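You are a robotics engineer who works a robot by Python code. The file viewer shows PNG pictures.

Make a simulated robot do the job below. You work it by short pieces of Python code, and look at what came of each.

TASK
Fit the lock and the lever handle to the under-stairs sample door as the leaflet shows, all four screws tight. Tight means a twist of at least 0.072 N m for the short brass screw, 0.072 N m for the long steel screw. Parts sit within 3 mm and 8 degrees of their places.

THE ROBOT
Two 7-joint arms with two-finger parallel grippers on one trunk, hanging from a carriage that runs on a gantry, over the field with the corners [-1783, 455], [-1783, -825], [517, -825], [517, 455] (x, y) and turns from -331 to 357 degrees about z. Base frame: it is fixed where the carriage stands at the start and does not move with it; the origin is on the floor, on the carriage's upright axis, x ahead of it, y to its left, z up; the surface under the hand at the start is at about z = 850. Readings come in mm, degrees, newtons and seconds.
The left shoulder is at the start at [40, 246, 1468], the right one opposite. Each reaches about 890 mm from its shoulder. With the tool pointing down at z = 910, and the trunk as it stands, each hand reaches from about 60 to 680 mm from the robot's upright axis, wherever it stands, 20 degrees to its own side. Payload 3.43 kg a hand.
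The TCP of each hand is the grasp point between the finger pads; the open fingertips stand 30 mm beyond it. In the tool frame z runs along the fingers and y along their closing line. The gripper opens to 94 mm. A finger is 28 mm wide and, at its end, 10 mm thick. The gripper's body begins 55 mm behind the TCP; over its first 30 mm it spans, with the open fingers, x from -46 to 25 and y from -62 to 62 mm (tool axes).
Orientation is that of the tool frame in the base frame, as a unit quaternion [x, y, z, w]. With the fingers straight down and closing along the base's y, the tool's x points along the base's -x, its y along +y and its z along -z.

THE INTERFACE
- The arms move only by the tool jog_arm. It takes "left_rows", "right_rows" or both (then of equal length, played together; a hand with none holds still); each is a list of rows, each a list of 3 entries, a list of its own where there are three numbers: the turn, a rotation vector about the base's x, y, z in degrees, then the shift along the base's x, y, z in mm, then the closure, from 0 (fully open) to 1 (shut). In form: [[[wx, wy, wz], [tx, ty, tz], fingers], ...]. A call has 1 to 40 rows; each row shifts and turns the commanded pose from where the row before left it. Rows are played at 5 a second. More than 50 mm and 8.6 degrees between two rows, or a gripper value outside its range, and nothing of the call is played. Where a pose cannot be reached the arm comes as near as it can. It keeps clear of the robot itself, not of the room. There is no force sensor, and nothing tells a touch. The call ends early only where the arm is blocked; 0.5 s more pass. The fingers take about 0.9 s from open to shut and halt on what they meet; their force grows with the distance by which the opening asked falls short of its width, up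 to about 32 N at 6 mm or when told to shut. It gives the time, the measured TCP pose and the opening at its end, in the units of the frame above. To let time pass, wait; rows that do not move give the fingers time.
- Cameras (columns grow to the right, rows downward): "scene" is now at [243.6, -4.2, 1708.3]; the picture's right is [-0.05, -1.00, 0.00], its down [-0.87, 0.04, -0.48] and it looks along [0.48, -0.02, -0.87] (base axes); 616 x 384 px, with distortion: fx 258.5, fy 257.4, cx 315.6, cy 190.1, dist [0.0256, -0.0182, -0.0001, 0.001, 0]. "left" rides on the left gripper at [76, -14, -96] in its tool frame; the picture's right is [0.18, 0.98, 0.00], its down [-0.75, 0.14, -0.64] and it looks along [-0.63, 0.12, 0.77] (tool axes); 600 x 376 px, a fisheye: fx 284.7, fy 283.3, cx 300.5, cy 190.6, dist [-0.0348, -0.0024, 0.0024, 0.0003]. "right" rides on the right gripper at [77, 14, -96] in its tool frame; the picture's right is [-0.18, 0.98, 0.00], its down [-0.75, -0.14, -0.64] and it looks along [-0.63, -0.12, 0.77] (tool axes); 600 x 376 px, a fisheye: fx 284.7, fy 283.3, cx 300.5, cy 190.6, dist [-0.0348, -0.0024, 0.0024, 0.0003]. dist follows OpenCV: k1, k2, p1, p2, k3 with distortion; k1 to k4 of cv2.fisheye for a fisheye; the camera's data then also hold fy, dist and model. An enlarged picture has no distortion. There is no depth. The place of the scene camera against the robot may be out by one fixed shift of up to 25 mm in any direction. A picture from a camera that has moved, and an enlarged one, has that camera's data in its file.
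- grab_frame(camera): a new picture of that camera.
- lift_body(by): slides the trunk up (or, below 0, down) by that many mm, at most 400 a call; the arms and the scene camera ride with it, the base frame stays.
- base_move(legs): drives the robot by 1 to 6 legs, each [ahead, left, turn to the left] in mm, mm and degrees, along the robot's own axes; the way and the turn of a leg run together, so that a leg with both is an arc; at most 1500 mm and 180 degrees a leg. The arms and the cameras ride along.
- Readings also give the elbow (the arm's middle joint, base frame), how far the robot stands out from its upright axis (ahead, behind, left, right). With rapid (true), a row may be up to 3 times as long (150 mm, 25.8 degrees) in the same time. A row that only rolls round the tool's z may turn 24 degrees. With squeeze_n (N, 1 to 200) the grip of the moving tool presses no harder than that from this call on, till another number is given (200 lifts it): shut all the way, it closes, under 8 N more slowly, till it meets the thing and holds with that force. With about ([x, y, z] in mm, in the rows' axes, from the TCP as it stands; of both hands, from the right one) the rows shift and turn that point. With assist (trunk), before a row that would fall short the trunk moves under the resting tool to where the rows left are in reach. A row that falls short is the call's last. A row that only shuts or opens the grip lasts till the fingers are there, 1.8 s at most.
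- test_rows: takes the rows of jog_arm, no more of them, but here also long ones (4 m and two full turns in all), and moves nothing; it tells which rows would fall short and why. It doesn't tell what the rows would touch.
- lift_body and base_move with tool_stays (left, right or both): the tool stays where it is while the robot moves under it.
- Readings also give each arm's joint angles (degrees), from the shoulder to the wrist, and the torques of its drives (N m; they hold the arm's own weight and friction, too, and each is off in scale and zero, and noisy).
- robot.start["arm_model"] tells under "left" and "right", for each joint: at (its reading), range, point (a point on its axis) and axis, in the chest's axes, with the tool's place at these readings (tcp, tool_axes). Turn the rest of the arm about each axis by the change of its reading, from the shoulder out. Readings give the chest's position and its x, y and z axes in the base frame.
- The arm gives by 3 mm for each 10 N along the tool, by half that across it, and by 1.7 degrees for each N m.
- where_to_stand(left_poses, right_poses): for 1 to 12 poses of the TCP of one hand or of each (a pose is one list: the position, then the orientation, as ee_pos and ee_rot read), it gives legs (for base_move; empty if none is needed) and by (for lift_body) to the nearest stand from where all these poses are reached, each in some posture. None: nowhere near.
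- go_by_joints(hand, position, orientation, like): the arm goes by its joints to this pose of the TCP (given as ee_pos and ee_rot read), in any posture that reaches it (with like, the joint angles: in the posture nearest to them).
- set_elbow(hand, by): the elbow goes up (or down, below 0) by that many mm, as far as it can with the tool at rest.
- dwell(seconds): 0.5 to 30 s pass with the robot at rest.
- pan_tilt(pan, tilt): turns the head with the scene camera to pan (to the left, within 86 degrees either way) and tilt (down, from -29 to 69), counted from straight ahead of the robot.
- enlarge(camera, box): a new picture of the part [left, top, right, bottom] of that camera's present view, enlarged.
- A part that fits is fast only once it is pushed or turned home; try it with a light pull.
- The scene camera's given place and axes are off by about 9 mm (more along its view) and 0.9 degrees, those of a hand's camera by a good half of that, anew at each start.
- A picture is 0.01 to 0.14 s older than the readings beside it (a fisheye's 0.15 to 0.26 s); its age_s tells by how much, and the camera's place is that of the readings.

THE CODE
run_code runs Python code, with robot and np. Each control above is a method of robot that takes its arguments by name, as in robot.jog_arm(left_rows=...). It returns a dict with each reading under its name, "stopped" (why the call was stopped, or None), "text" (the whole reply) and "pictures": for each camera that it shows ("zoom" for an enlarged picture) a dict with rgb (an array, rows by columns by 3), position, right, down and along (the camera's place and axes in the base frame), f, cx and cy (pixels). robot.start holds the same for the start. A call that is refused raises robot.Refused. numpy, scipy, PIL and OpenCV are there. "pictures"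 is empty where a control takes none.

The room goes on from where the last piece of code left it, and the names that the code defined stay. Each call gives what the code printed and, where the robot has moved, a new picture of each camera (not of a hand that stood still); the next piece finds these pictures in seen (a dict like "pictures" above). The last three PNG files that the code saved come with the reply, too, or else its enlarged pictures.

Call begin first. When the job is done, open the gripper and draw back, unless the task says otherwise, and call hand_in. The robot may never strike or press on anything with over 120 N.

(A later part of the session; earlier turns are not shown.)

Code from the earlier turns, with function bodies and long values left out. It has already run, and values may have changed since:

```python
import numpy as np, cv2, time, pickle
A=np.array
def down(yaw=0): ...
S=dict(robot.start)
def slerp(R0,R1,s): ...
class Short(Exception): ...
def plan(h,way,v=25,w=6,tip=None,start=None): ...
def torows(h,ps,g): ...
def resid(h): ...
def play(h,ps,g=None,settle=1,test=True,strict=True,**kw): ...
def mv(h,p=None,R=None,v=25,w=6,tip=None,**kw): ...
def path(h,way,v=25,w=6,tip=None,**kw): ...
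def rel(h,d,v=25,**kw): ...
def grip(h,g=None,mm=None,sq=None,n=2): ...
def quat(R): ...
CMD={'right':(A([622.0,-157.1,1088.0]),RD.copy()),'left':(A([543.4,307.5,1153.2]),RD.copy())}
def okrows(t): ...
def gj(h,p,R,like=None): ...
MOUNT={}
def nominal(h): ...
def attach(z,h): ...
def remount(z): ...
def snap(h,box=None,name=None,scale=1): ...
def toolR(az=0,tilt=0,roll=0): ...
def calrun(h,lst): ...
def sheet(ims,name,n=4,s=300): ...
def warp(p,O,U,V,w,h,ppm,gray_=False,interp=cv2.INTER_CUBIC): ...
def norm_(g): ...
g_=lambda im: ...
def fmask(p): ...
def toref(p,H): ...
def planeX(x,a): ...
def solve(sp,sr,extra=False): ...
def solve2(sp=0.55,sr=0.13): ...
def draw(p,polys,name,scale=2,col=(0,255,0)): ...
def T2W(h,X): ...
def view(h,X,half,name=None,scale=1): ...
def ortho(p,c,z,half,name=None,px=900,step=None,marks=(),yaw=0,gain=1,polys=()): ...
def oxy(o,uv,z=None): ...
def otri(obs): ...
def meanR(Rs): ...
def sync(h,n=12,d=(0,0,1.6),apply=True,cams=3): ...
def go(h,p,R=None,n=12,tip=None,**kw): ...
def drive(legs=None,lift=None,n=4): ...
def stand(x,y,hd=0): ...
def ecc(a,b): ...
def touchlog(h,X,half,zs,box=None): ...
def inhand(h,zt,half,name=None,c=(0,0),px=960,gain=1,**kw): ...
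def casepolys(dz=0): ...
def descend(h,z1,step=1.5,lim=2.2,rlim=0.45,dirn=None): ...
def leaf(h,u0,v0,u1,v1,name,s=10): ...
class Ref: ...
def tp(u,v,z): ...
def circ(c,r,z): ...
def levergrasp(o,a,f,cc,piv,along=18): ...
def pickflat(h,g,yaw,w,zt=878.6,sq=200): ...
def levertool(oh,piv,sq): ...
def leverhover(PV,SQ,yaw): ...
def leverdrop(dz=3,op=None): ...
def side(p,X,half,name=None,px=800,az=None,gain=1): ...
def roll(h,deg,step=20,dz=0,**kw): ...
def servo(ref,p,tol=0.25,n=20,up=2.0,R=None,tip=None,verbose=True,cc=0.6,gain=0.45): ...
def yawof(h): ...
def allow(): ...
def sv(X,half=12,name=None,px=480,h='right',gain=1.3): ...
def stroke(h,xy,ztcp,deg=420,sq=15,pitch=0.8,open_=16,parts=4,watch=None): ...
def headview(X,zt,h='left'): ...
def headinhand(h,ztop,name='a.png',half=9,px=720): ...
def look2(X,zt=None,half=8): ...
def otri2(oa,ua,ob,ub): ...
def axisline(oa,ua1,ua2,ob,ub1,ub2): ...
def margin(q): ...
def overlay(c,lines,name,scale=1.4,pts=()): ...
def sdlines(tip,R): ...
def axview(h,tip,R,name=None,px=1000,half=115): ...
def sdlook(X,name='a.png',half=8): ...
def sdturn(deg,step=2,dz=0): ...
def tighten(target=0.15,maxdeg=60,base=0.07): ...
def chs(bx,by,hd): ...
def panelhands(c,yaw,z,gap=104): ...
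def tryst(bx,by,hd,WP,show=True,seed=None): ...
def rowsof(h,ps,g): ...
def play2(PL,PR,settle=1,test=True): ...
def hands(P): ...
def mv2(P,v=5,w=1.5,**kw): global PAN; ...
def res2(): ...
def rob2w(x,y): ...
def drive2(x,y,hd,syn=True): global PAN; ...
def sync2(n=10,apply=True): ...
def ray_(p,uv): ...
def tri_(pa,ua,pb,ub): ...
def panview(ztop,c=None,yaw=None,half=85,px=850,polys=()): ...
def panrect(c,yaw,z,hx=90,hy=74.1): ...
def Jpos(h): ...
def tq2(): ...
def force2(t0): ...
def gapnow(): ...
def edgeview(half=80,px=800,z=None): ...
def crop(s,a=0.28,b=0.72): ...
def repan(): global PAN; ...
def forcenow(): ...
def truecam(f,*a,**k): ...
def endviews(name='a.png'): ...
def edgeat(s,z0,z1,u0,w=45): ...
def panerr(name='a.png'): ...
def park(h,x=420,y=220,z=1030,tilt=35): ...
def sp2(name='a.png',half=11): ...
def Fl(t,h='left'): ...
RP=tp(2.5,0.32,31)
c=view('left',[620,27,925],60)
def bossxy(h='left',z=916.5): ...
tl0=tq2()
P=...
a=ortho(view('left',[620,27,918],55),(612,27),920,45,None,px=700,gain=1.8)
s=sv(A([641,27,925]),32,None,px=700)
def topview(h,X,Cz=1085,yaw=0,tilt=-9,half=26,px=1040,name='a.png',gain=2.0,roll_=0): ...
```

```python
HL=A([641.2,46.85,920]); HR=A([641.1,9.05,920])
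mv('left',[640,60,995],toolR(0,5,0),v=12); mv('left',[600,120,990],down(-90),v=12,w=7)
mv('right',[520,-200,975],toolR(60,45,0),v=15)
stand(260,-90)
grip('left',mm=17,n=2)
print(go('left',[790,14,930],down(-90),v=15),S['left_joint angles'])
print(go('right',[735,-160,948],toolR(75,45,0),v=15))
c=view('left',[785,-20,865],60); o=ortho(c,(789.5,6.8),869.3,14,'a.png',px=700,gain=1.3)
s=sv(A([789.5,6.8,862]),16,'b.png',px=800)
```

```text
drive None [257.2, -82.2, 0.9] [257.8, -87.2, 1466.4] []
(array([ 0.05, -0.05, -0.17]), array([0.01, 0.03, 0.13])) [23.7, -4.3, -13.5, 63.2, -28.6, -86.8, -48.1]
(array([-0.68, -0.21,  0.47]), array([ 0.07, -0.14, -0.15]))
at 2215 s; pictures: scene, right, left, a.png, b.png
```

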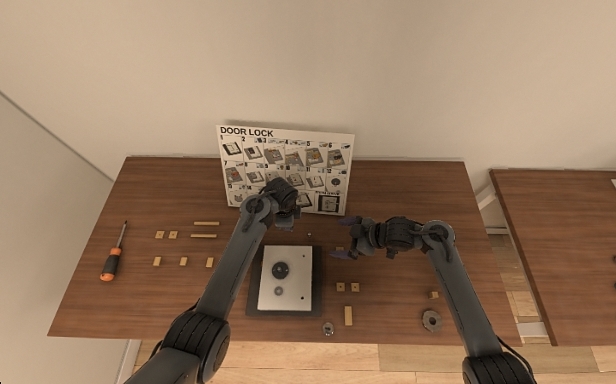

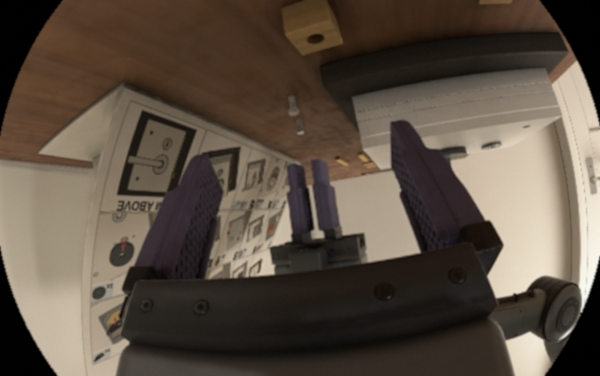

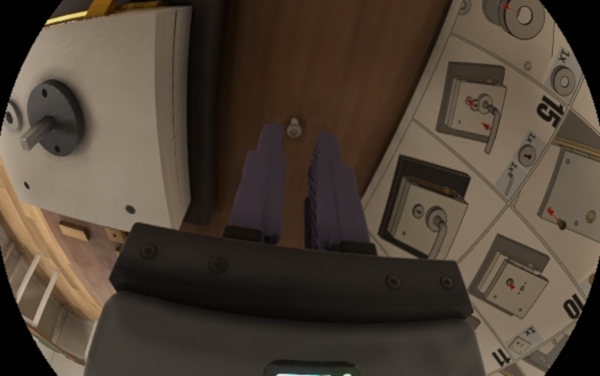

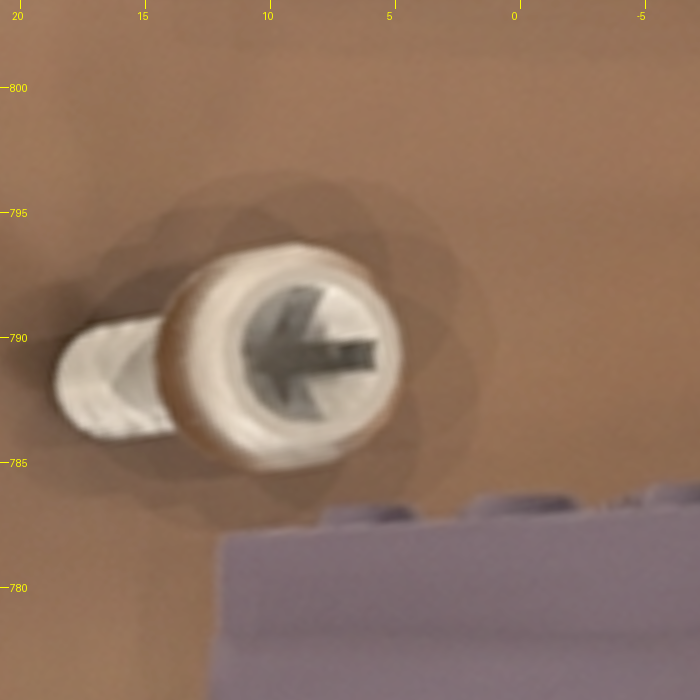

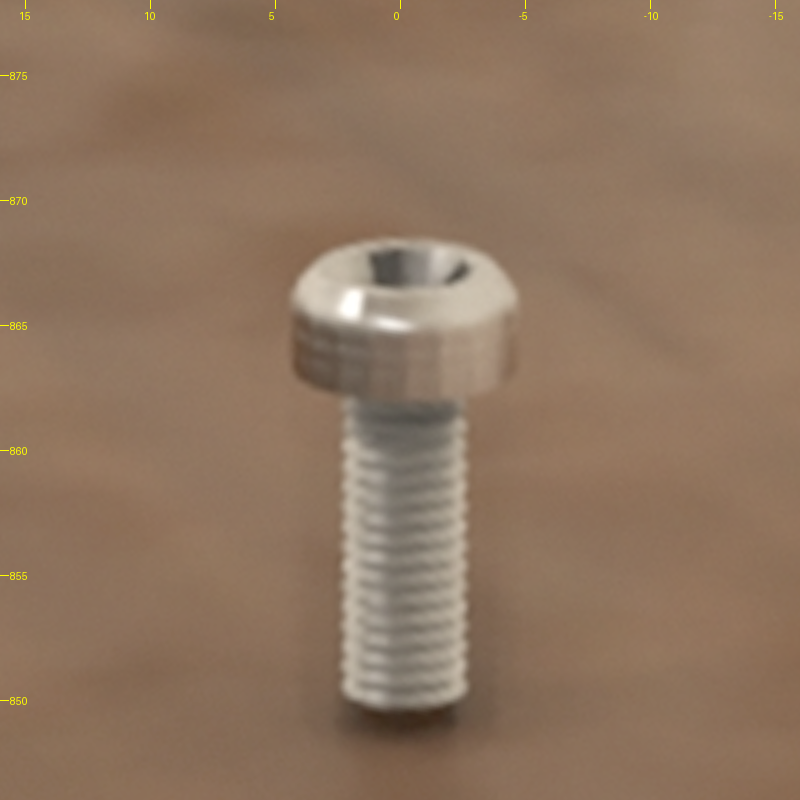

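```python
mv('left',[789.4,14.6,903],v=5); mv('left',[789.4,14.6,893.4],v=2); print(resid('left'))
a=inhand('left',25.4,9,'a.png',c=(7,0),px=720,gain=1.4,marks=[(7,0,-25.4)],polys=[circ((7,0),3.55,-25.4)])
```

```text
(array([ 0.2, -0.1, -0.2]), array([-0.  ,  0.  ,  0.16]))
at 2218 s; pictures: scene, left, a.png
```

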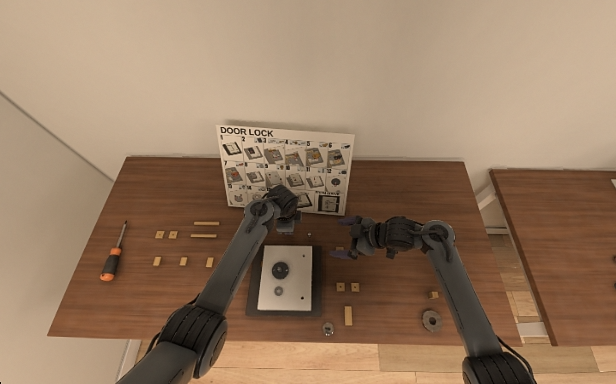

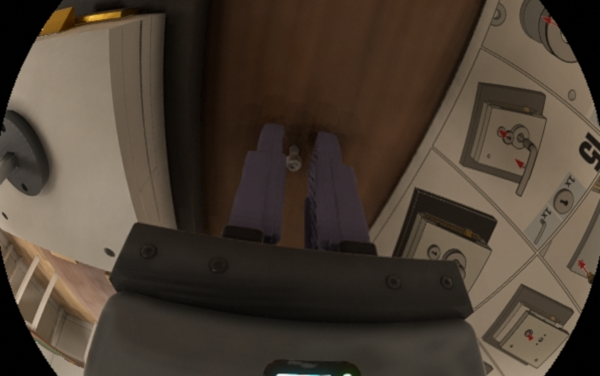

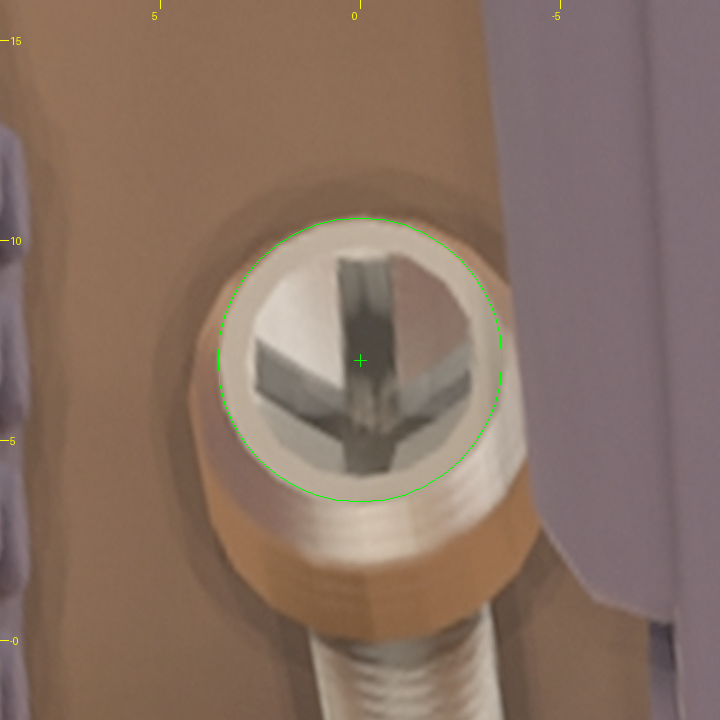

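```python
print(grip('left',1,sq=15,n=4))
rel('left',[0,0,6],v=2); rel('left',[0,0,30],v=10,settle=2); print(S['left_opening'])
a=inhand('left',25.4,12,None,c=(3,0),px=640,gain=1.4,marks=[(7,0,-25.4),(7,0,-43.4)],polys=[circ((7,0),3.55,-25.4),circ((7,0),2.5,-43.4)])
s=sv(A([789.4,7.6,895]),14,None,px=640); sheet([a,s],'a.png',2,640)
```

```text
8.3
8.3
at 2222 s; pictures: scene, left, a.png
```

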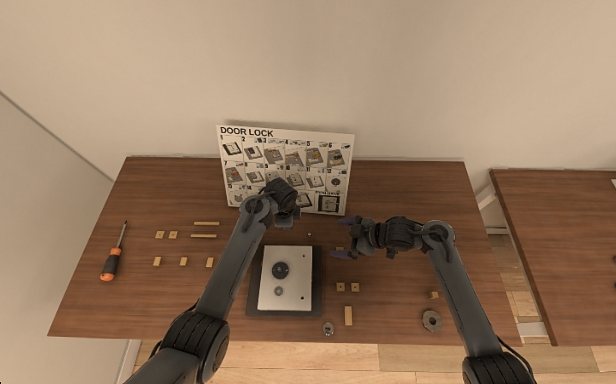

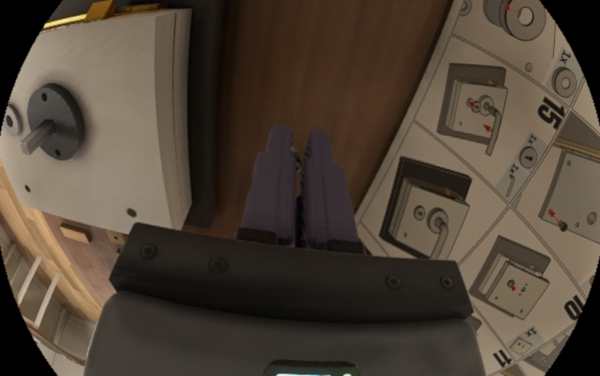

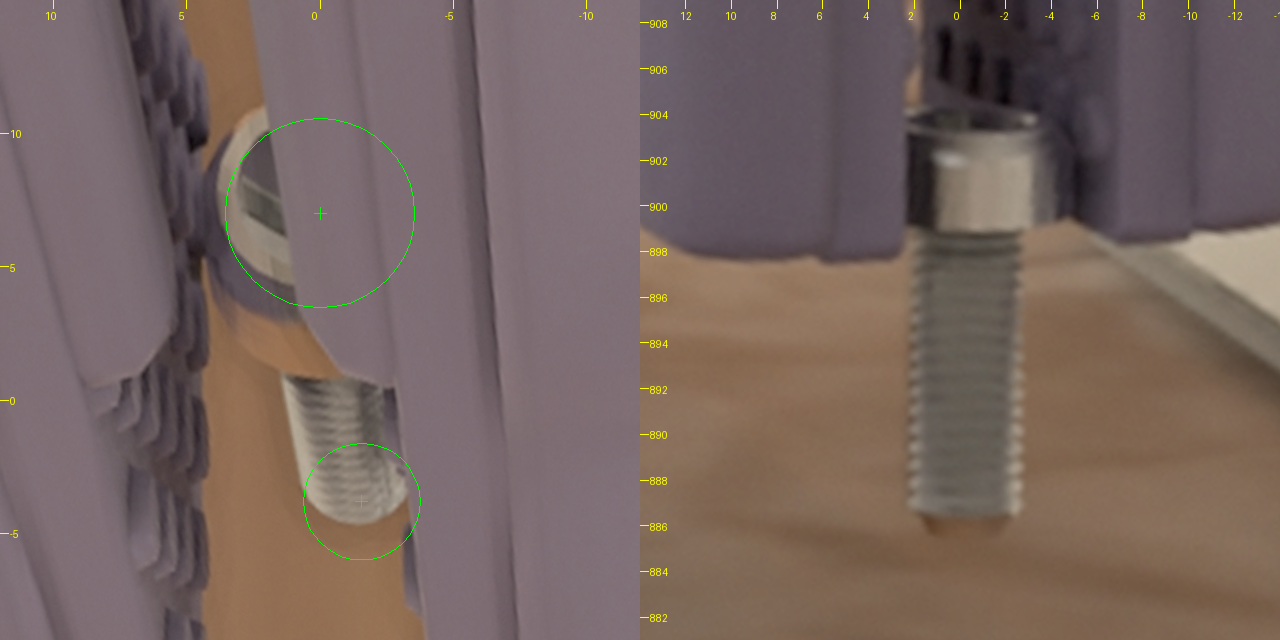

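```python
SP=tp(7.8,0.3,43.6)
mv('left',[770,60,985],v=12); mv('right',[640,-190,980],toolR(45,45,0),v=15)
stand(140,-80)
print(CMD['left'][0],CMD['right'][0])
print(go('right',[520,-52,966],toolR(35,45,0),v=15))
mv('left',[641.2,62,945],down(-90),tip=SP,v=10); print(go('left',[641.2,49,930],down(-90),tip=SP,v=5),S['left_joint angles'])
def look3(X,name='a.png',half=8):
    c=view('left',X,16); o=ortho(c,X[:2],X[2],half,None,560,gain=2.0,marks=[X[:2]],polys=[circ(X[:2],2.95,X[2])])
    b=sv(X+[0,0,4],half,None,px=560,gain=1.7); sheet([o,b],name,2,560); return o,b
look3(HL,half=10);
```

```text
drive None [138.9, -81.4, 0.8] [139.0, -81.4, 1465.8] []
[650.25  65.97 985.3 ] [ 521.7  -185.15  980.92]
(array([-1.1 , -0.27, -0.77]), array([ 0.13, -0.03, -0.03]))
(array([ 0.62, -0.02, -0.78]), array([ 0.01,  0.04, -0.23])) [16.0, -6.0, -4.0, 80.4, -35.1, -98.3, -50.3]
at 2252 s; pictures: scene, right, left, a.png
```

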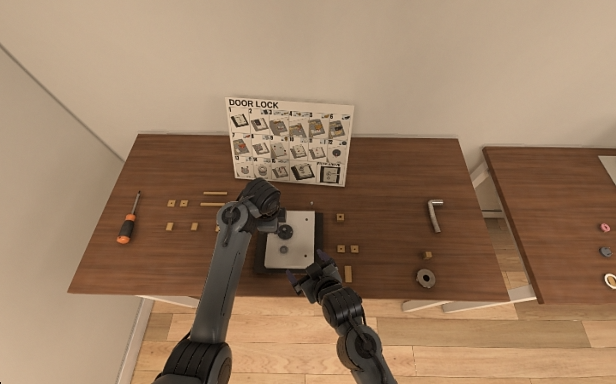

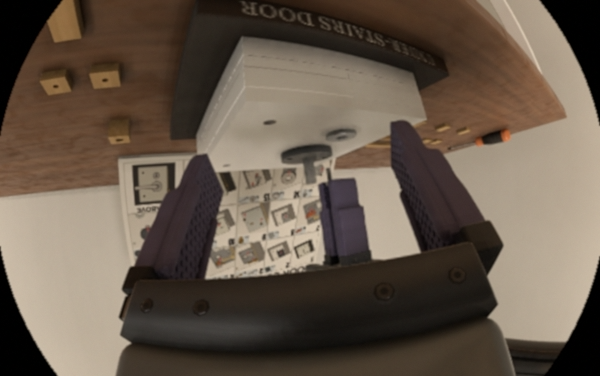

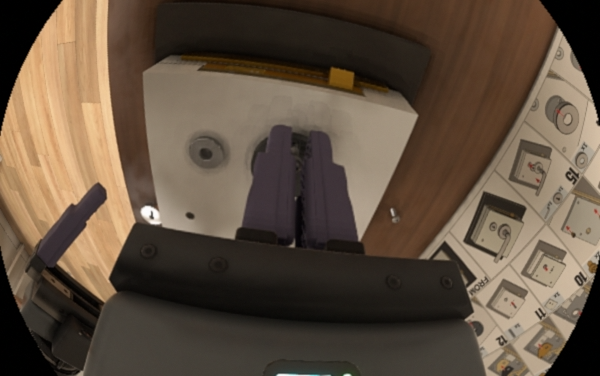

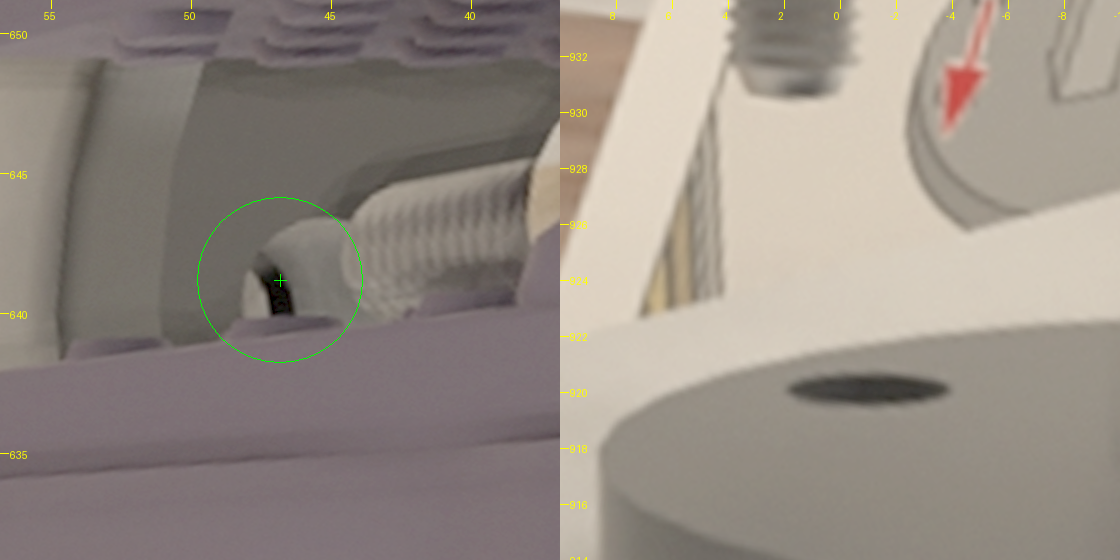

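```python
mv('left',[640.5,45.6,926],tip=SP,v=2,test=False); mv('left',[640.5,45.6,921.8],tip=SP,v=1.5,test=False); print(resid('left'))
look3(A([640.5,45.6,920]));
```

```text
(array([1.9, 0.4, 0.9]), array([ 0.  , -0.  ,  0.24]))
at 2254 s; pictures: scene, left, a.png
```

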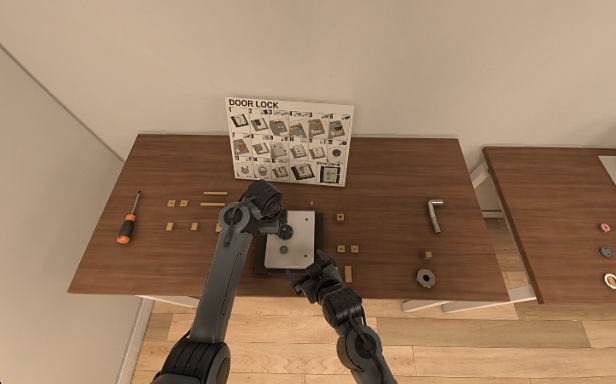

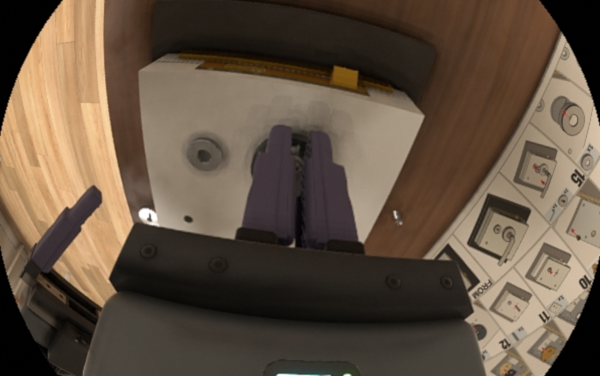

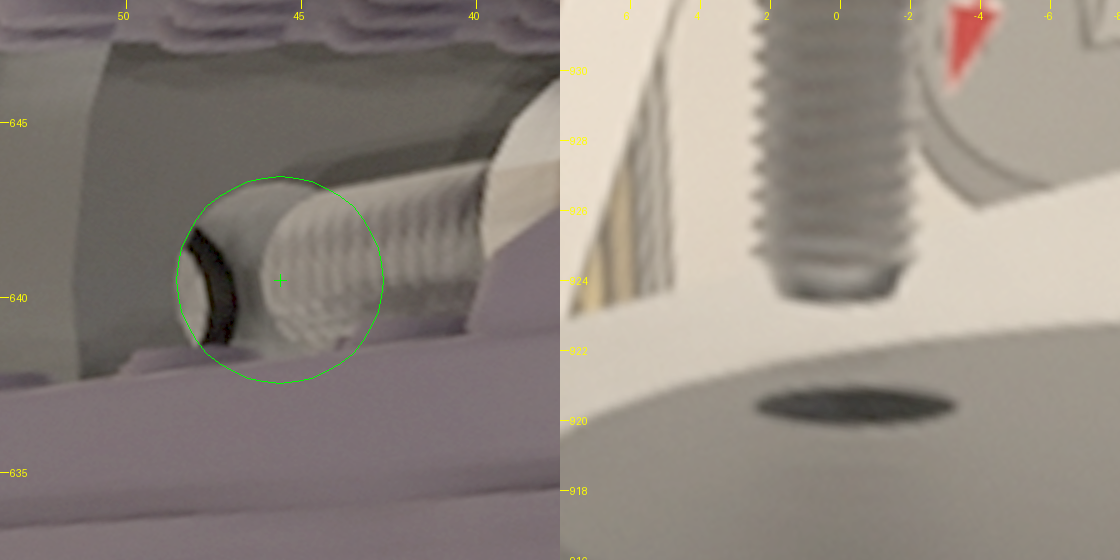

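```python
tl0=tq2()
for z in [920,918,916,914,912.7,911.4,910.1,908.8,907.5,906.2]:
    mv('left',[640.5,45.1,z],tip=SP,v=1.5,test=False); print(z,resid('left'),Fl(tl0))
    if resid('left')[0][2]>3.0 or Fl(tl0)[2]<-5: break
look3(A([640.5,45.4,920]));
```

```text
920 (array([0.4, 0.6, 1.2]), array([ 0.  , -0.  ,  0.24])) [-1.6  0.4  2.6]
918 (array([-0.2,  0.1,  0.4]), array([0.08, 0.08, 0.24])) [ 1.4  0.9 -0.7]
916 (array([0.2, 0. , 0.8]), array([-0.  ,  0.16,  0.24])) [-0.1  0.2  0.3]
914 (array([-0.1,  1.6,  1. ]), array([-0.  ,  0.16,  0.24])) [ 2.  -0.  -0.5]
912.7 (array([1.2, 0.1, 0.7]), array([ 0.  , -0.  ,  0.24])) [-1.   0.8  1.7]
911.4 (array([0.9, 2. , 1.9]), array([0.08, 0.08, 0.24])) [-0.3  0.9 -1.1]
910.1 (array([1.1, 0. , 0.3]), array([0.08, 0.08, 0.24])) [-0.5  0.5  1. ]
908.8 (array([0.2, 1.1, 0.6]), array([0.16, 0.  , 0.16])) [ 0.7 -0.9 -0.7]
907.5 (array([0.2, 1.1, 1.9]), array([0.16, 0.  , 0.16])) [ 0.8 -1.4 -1.5]
906.2 (array([0.3, 1.1, 3.1]), array([0.16, 0.16, 0.16])) [ 4.1 -2.7 -6.8]
at 2260 s; pictures: scene, left, a.png
```

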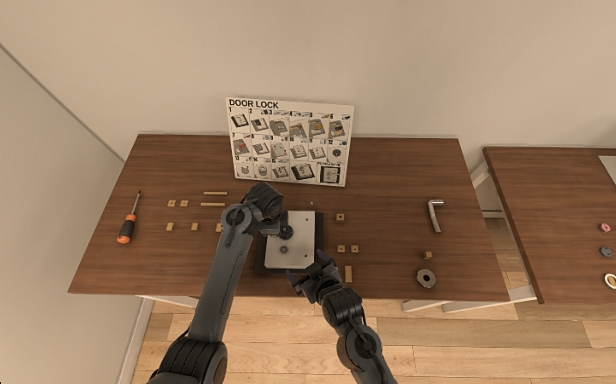

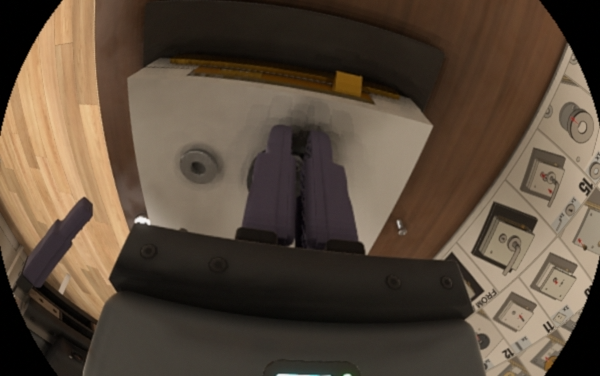

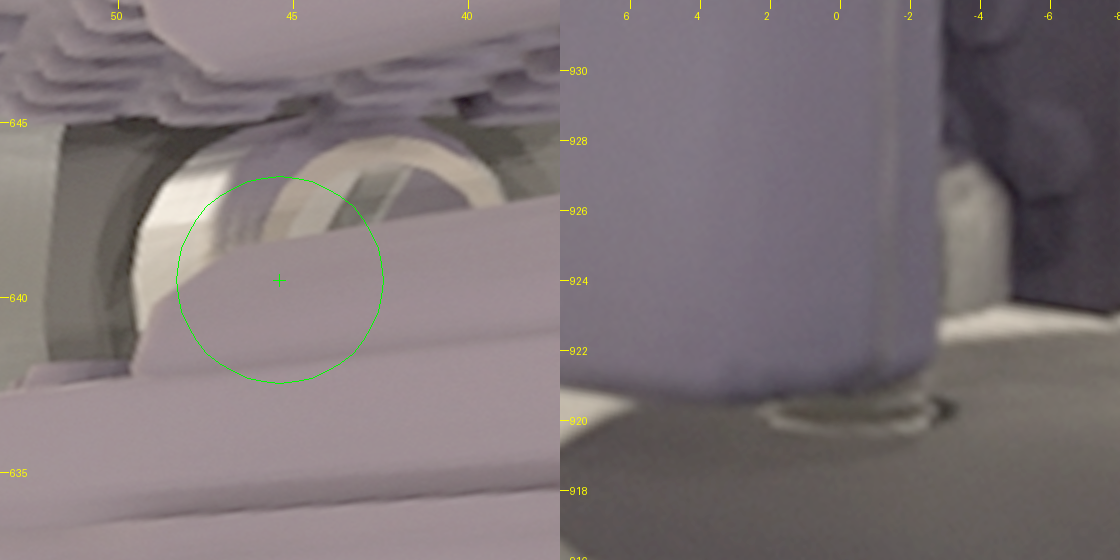

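```python
mv('left',[640.5,45.1,908],tip=SP,v=1.5,test=False)
grip('left',mm=17,n=3); rel('left',[0,2,10],v=3,test=False); rel('left',[0,3,30],v=8)
s=sv(A([641,37,928]),22,'b.png',px=660,gain=1.7)
mv('left',[660,60,992],v=10); mv('left',[690,10,992],down(0),v=12,w=8); mv('left',[690,10,990],down(90),w=8)
mv('right',[520,-260,985],toolR(45,45,0),v=15)
stand(260,-170)
print(go('left',[776,-66,930],down(90),v=15),S['left_joint angles'])
c=view('left',[776,-59,865],25); o=ortho(c,(776,-59),868,14,'a.png',px=700,gain=1.3)
```

```text
drive None [260.3, -168.9, 1.0] [261.3, -168.9, 1466.9] []
(array([-0.39, -0.37,  0.09]), array([ 0.09, -0.01,  0.1 ])) [21.3, -11.5, -19.7, 63.4, 49.3, -85.9, 62.4]
at 2290 s; pictures: scene, right, left, b.png, a.png
```

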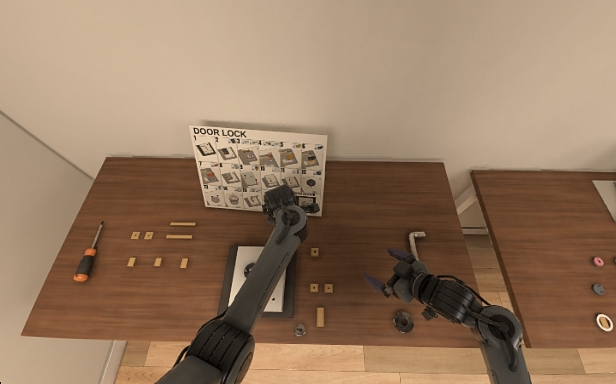

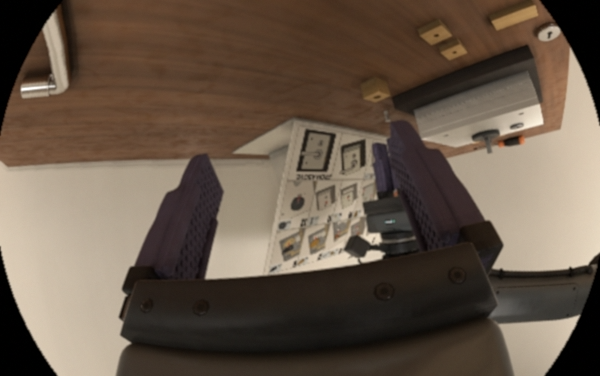

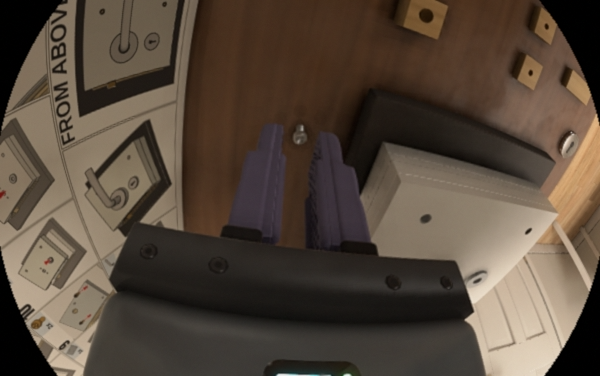

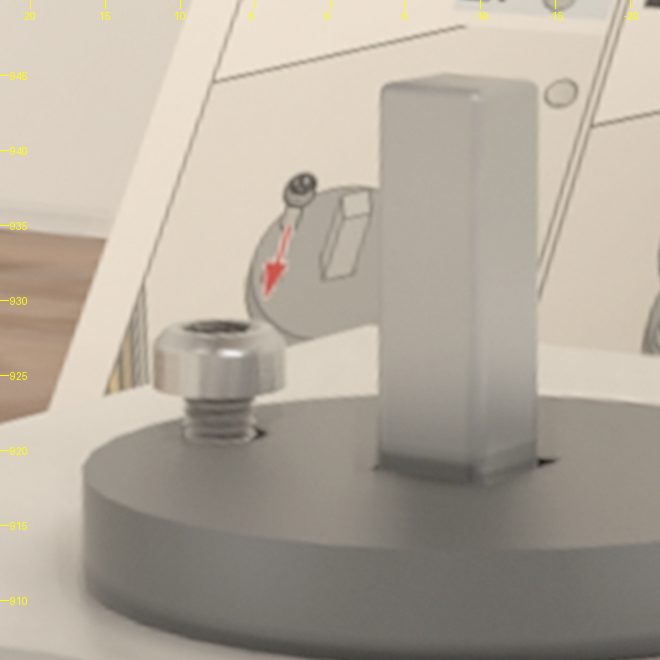

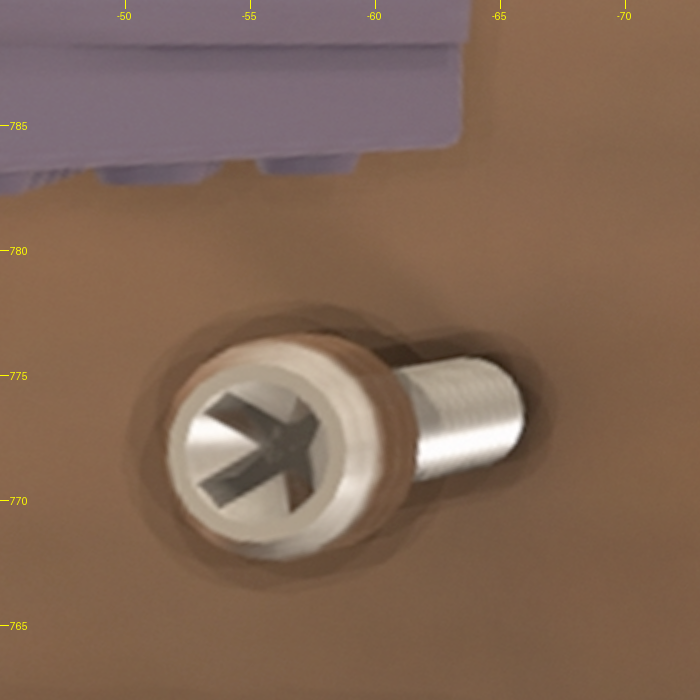

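```python
mv('left',[771.9,-62.3,903],v=5); mv('left',[771.9,-62.3,893.4],v=2); print(resid('left'))
a=inhand('left',25.4,9,'a.png',c=(7,0),px=720,gain=1.4,marks=[(7,0,-25.4)],polys=[circ((7,0),3.55,-25.4)])
```

```text
(array([-1.3,  0.6, -0.2]), array([ 0.16, -0.  ,  0.  ]))
at 2294 s; pictures: scene, left, a.png
```

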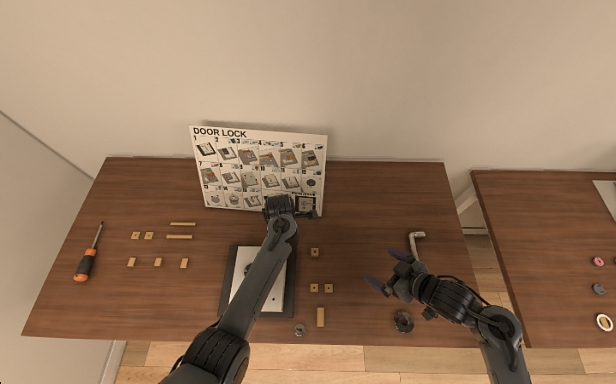

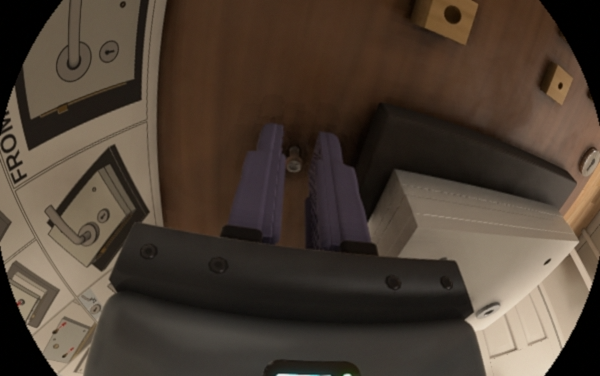

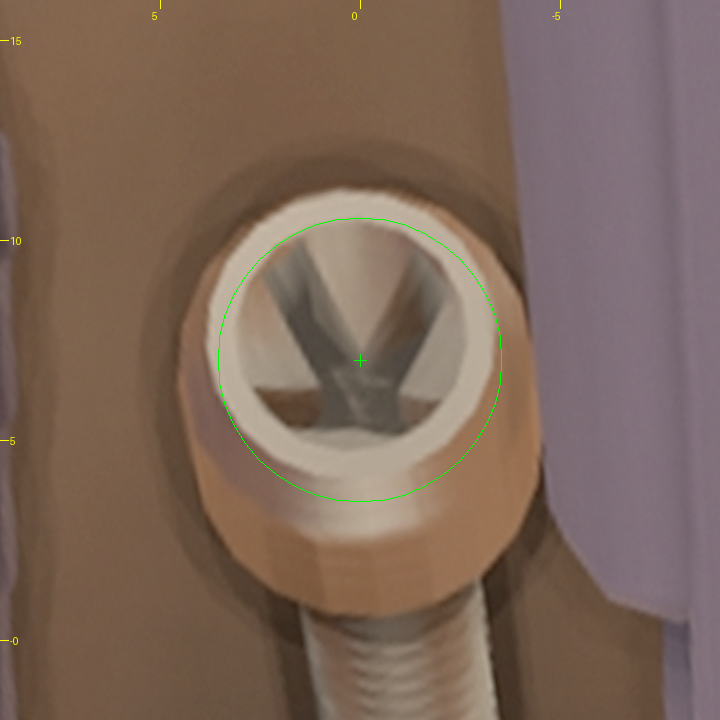

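```python
print(grip('left',1,sq=15,n=4))
rel('left',[0,0,6],v=2); rel('left',[0,0,50],v=10,settle=2); print(S['left_opening'])
a=inhand('left',25.4,12,'b.png',c=(3,0),px=640,gain=1.4,marks=[(7.8,0.3,-25.4),(7.8,0.3,-42.6)],polys=[circ((7.8,0.3),3.55,-25.4),circ((7.8,0.3),2.45,-42.6)])
mv('left',[765,-90,985],v=12)
stand(140,-110)
print(CMD['left'][0],CMD['right'][0])
mv('right',[490,-120,975],toolR(35,45,0),v=15); print(go('right',[512,-62,966],toolR(30,45,0),v=15))
mv('left',[641,-10,945],down(90),tip=SP,v=10); print(go('left',[641,5,930],down(90),tip=SP,v=5),S['left_joint angles'])
look3(HR,half=10);
```

```text
8.5
8.5
drive None [138.2, -110.4, 0.7] [140.6, -108.7, 1466.5] []
[641.35 -31.48 984.52] [ 521.05 -289.05  986.45]
(array([-0.51, -0.03, -0.76]), array([ 0.07, -0.07,  0.01]))
(array([-0.12, -0.09, -0.13]), array([0.11, 0.02, 0.03])) [18.4, -4.1, -26.0, 77.4, 36.8, -97.2, 78.5]
at 2328 s; pictures: scene, right, left, b.png, a.png
```

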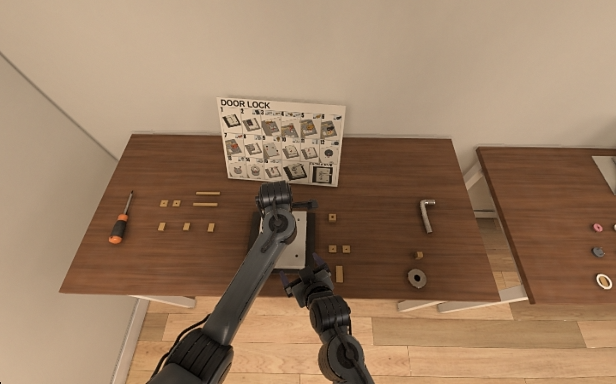

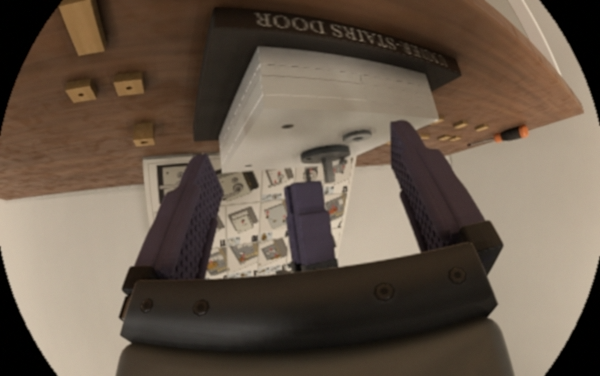

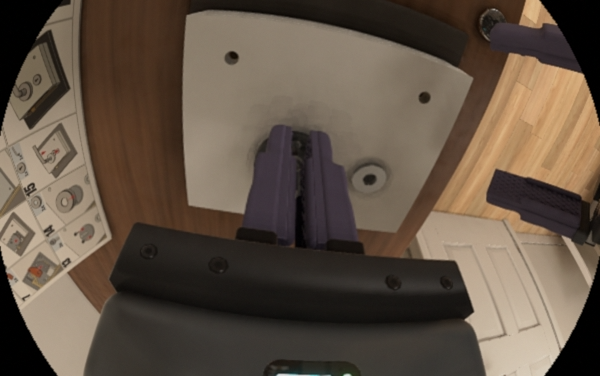

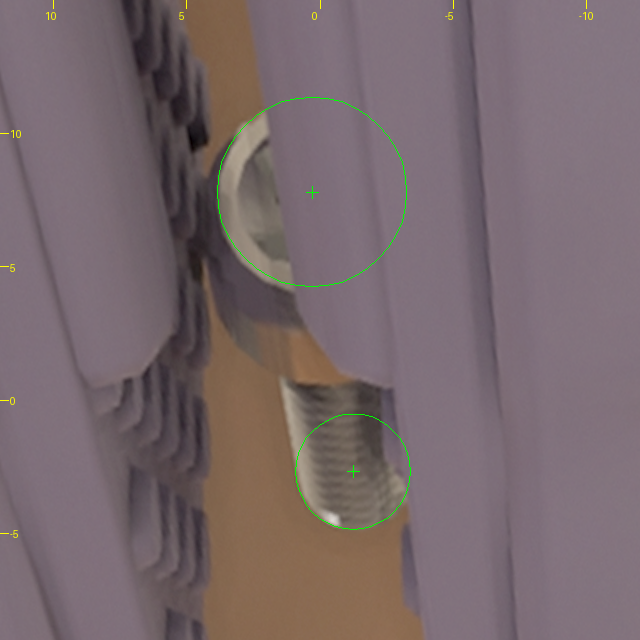

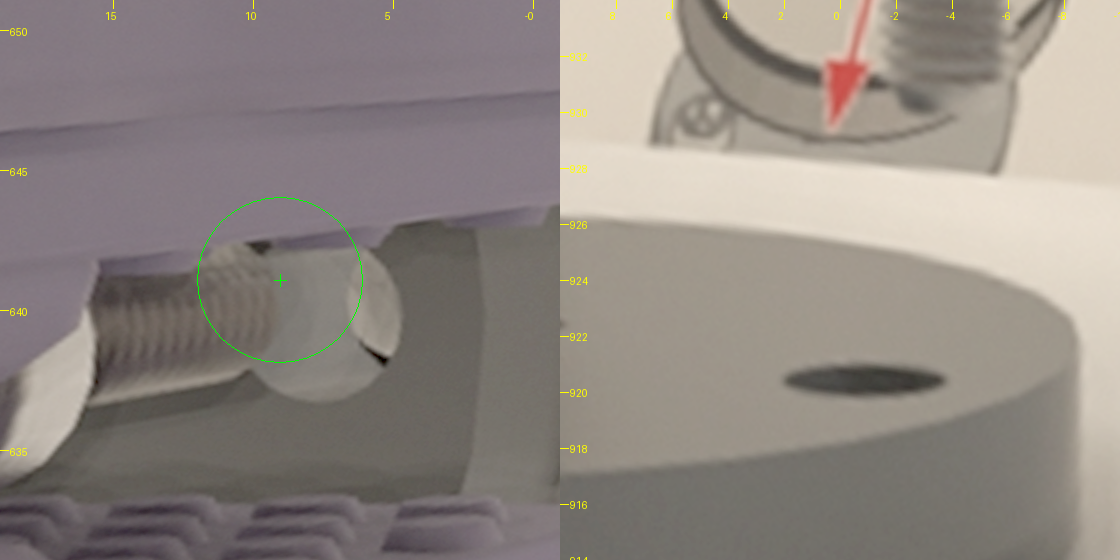

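```python
mv('left',[639.7,7.8,926],tip=SP,v=2,test=False); mv('left',[639.7,7.8,921.8],tip=SP,v=1.5,test=False); print(resid('left'))
look3(A([639.7,7.8,920]));
```

```text
(array([ 1.4, -0.2, -0.5]), array([0.08, 0.08, 0.  ]))
at 2330 s; pictures: scene, left, a.png
```

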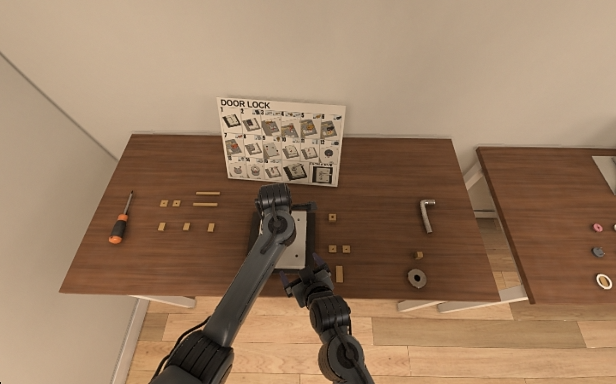

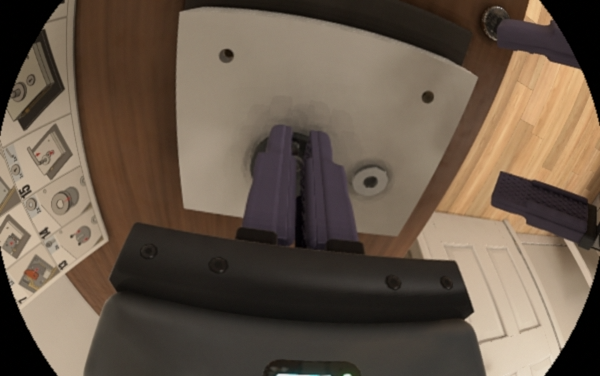

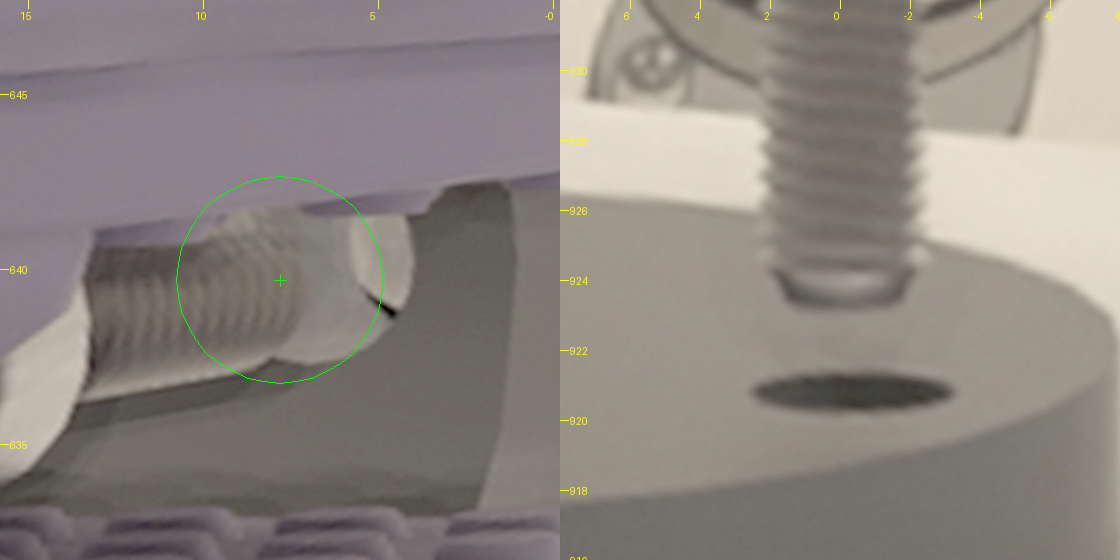

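```python
tl0=tq2()
for z in [920,918,916,914,912.7,911.4,910.1,908.8,907.5,906.2]:
    mv('left',[640.1,7.8,z],tip=SP,v=1.5,test=False); print(z,resid('left'),Fl(tl0))
    if resid('left')[0][2]>3.0 or Fl(tl0)[2]<-5: break
look3(A([640.1,7.8,920]));
```

```text
920 (array([-0.3, -0. ,  0.2]), array([0.08, 0.08, 0.  ])) [ 0.5 -0.5 -0.7]
918 (array([ 0.3, -0.5,  0.6]), array([0.08, 0.08, 0.  ])) [-0.7 -0.1  0. ]
916 (array([1.5, 0.6, 0.9]), array([ 0.08, -0.08,  0.  ])) [ 1.  -1.7 -0.5]
914 (array([1.2, 1. , 0.8]), array([ 0.08, -0.08,  0.  ])) [ 1.2 -2.2 -1.6]
912.7 (array([ 0.8, -0.8,  2.3]), array([0.24, 0.08, 0.  ])) [-0.3 -0.8 -0.1]
911.4 (array([ 0.9, -0.8,  3.6]), array([0.08, 0.08, 0.  ])) [ 0.9 -1.2 -2.7]
at 2333 s; pictures: scene, left, a.png
```

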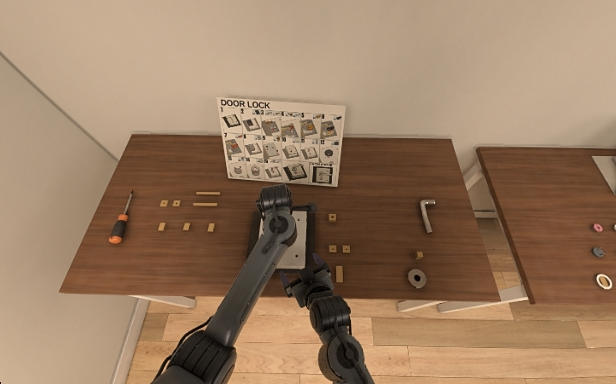

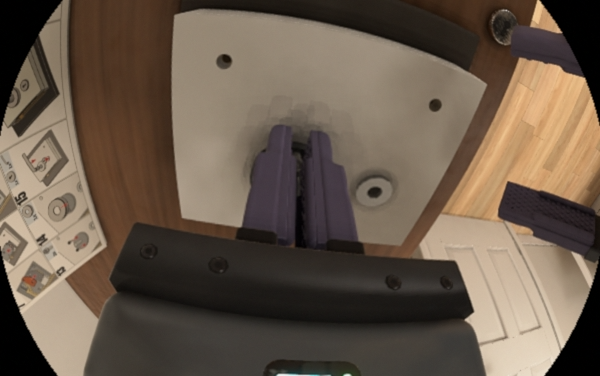

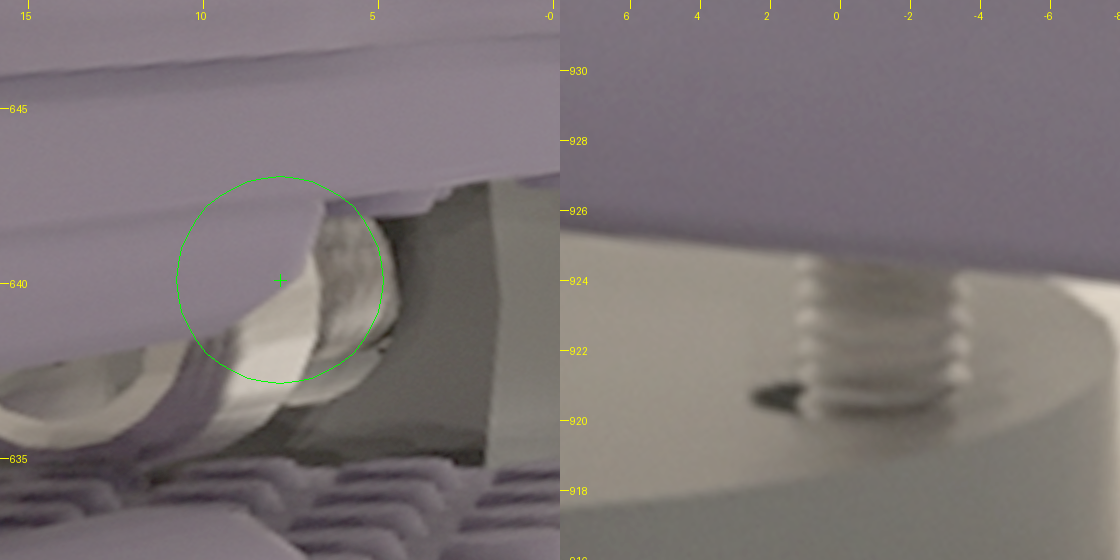

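```python
mv('left',[639.3,8.4,915.5],tip=SP,v=1.5,test=False); look3(A([639.3,8.4,920]),'b.png'); tl0=tq2()
for z in [914,912.7,911.4,910.1,908.8,907.5,906.2]:
    mv('left',[639.3,8.4,z],tip=SP,v=1.5,test=False); print(z,resid('left'),Fl(tl0))
    if resid('left')[0][2]>3.0 or Fl(tl0)[2]<-5: break
look3(A([639.3,8.4,920]));
```

```text
914 (array([-0.5, -0.1, -0.2]), array([ 0.08, -0.08,  0.  ])) [-2.2 -0.8  0. ]
912.7 (array([-0.6,  1. ,  0.4]), array([ 0.08, -0.08,  0.  ])) [ 2.1 -2.9 -5.2]
at 2336 s; pictures: scene, b.png, a.png
```

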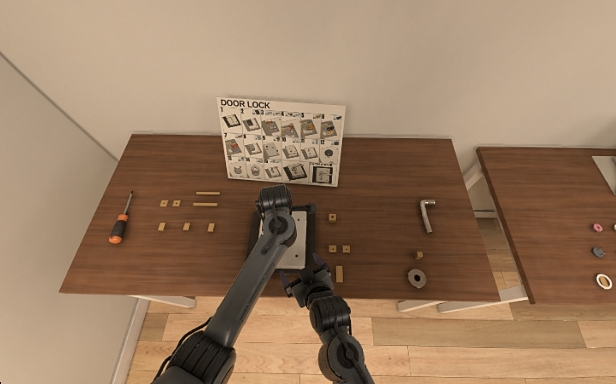

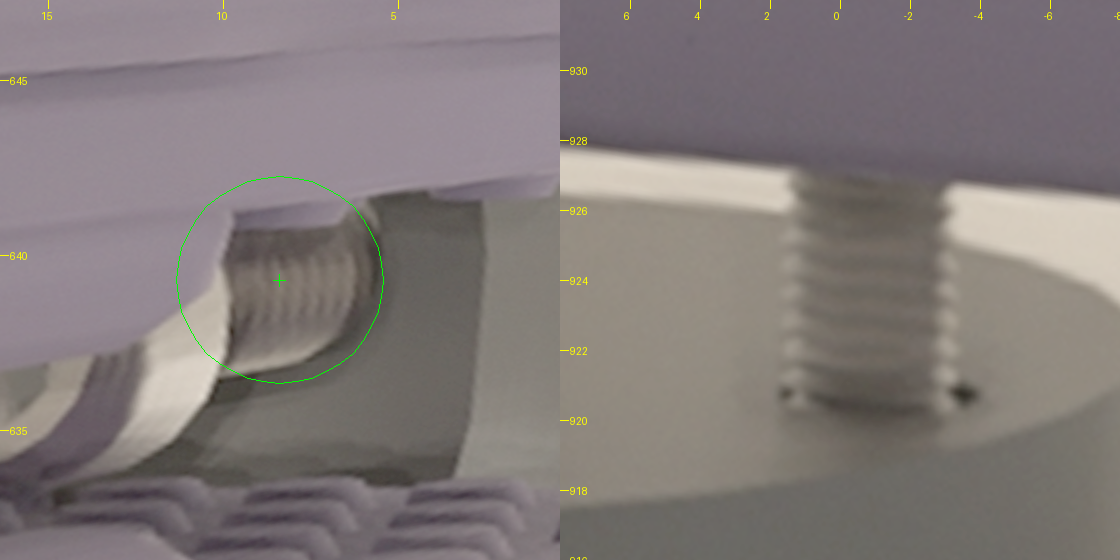

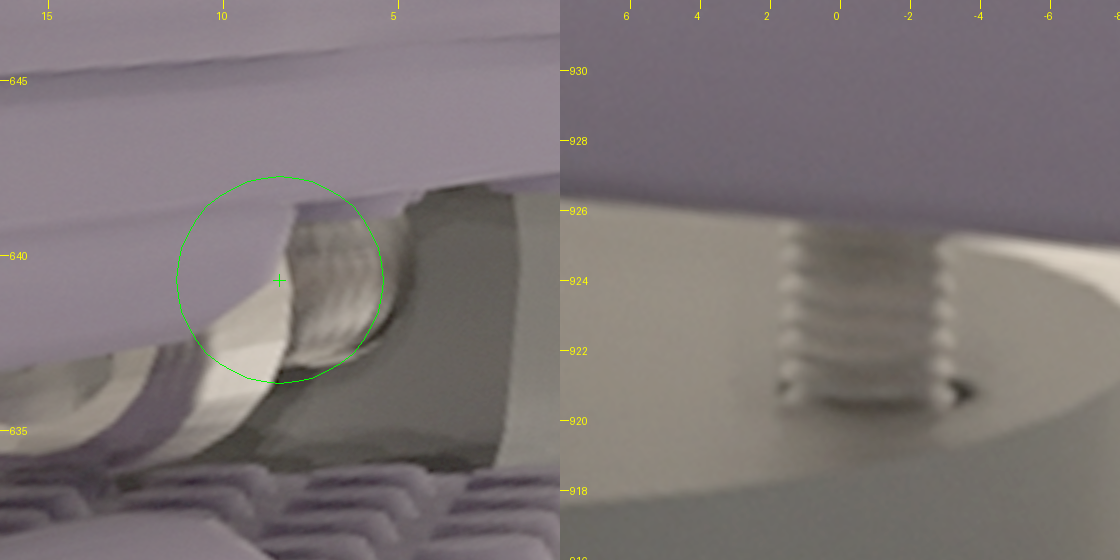

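```python
for z in [911.4,910.1,908.8,907.5,906.2]:
    mv('left',[639.4,8.3,z],tip=SP,v=1.5,test=False); print(z,resid('left'),Fl(tl0))
    if resid('left')[0][2]>2.6: break
look3(A([639.3,8.4,920]));
```

```text
911.4 (array([ 1.3, -0. ,  1. ]), array([ 0.08, -0.08,  0.  ])) [-1.  -1.9 -2.1]
910.1 (array([ 1. , -0.7,  1.4]), array([ 0.16, -0.  ,  0.  ])) [-0.5 -4.  -3.6]
908.8 (array([ 1.2, -0.2, -0.1]), array([ 0.16, -0.  ,  0.  ])) [ 0.3 -2.1 -3.8]
907.5 (array([ 1.2, -0.2,  1.2]), array([ 0.32, -0.  ,  0.  ])) [-0.5 -3.8 -6.4]
906.2 (array([ 1.2, -0.2,  2.5]), array([ 0.32, -0.16,  0.  ])) [-1.8 -1.  -6.8]
at 2338 s; pictures: scene, left, a.png
```

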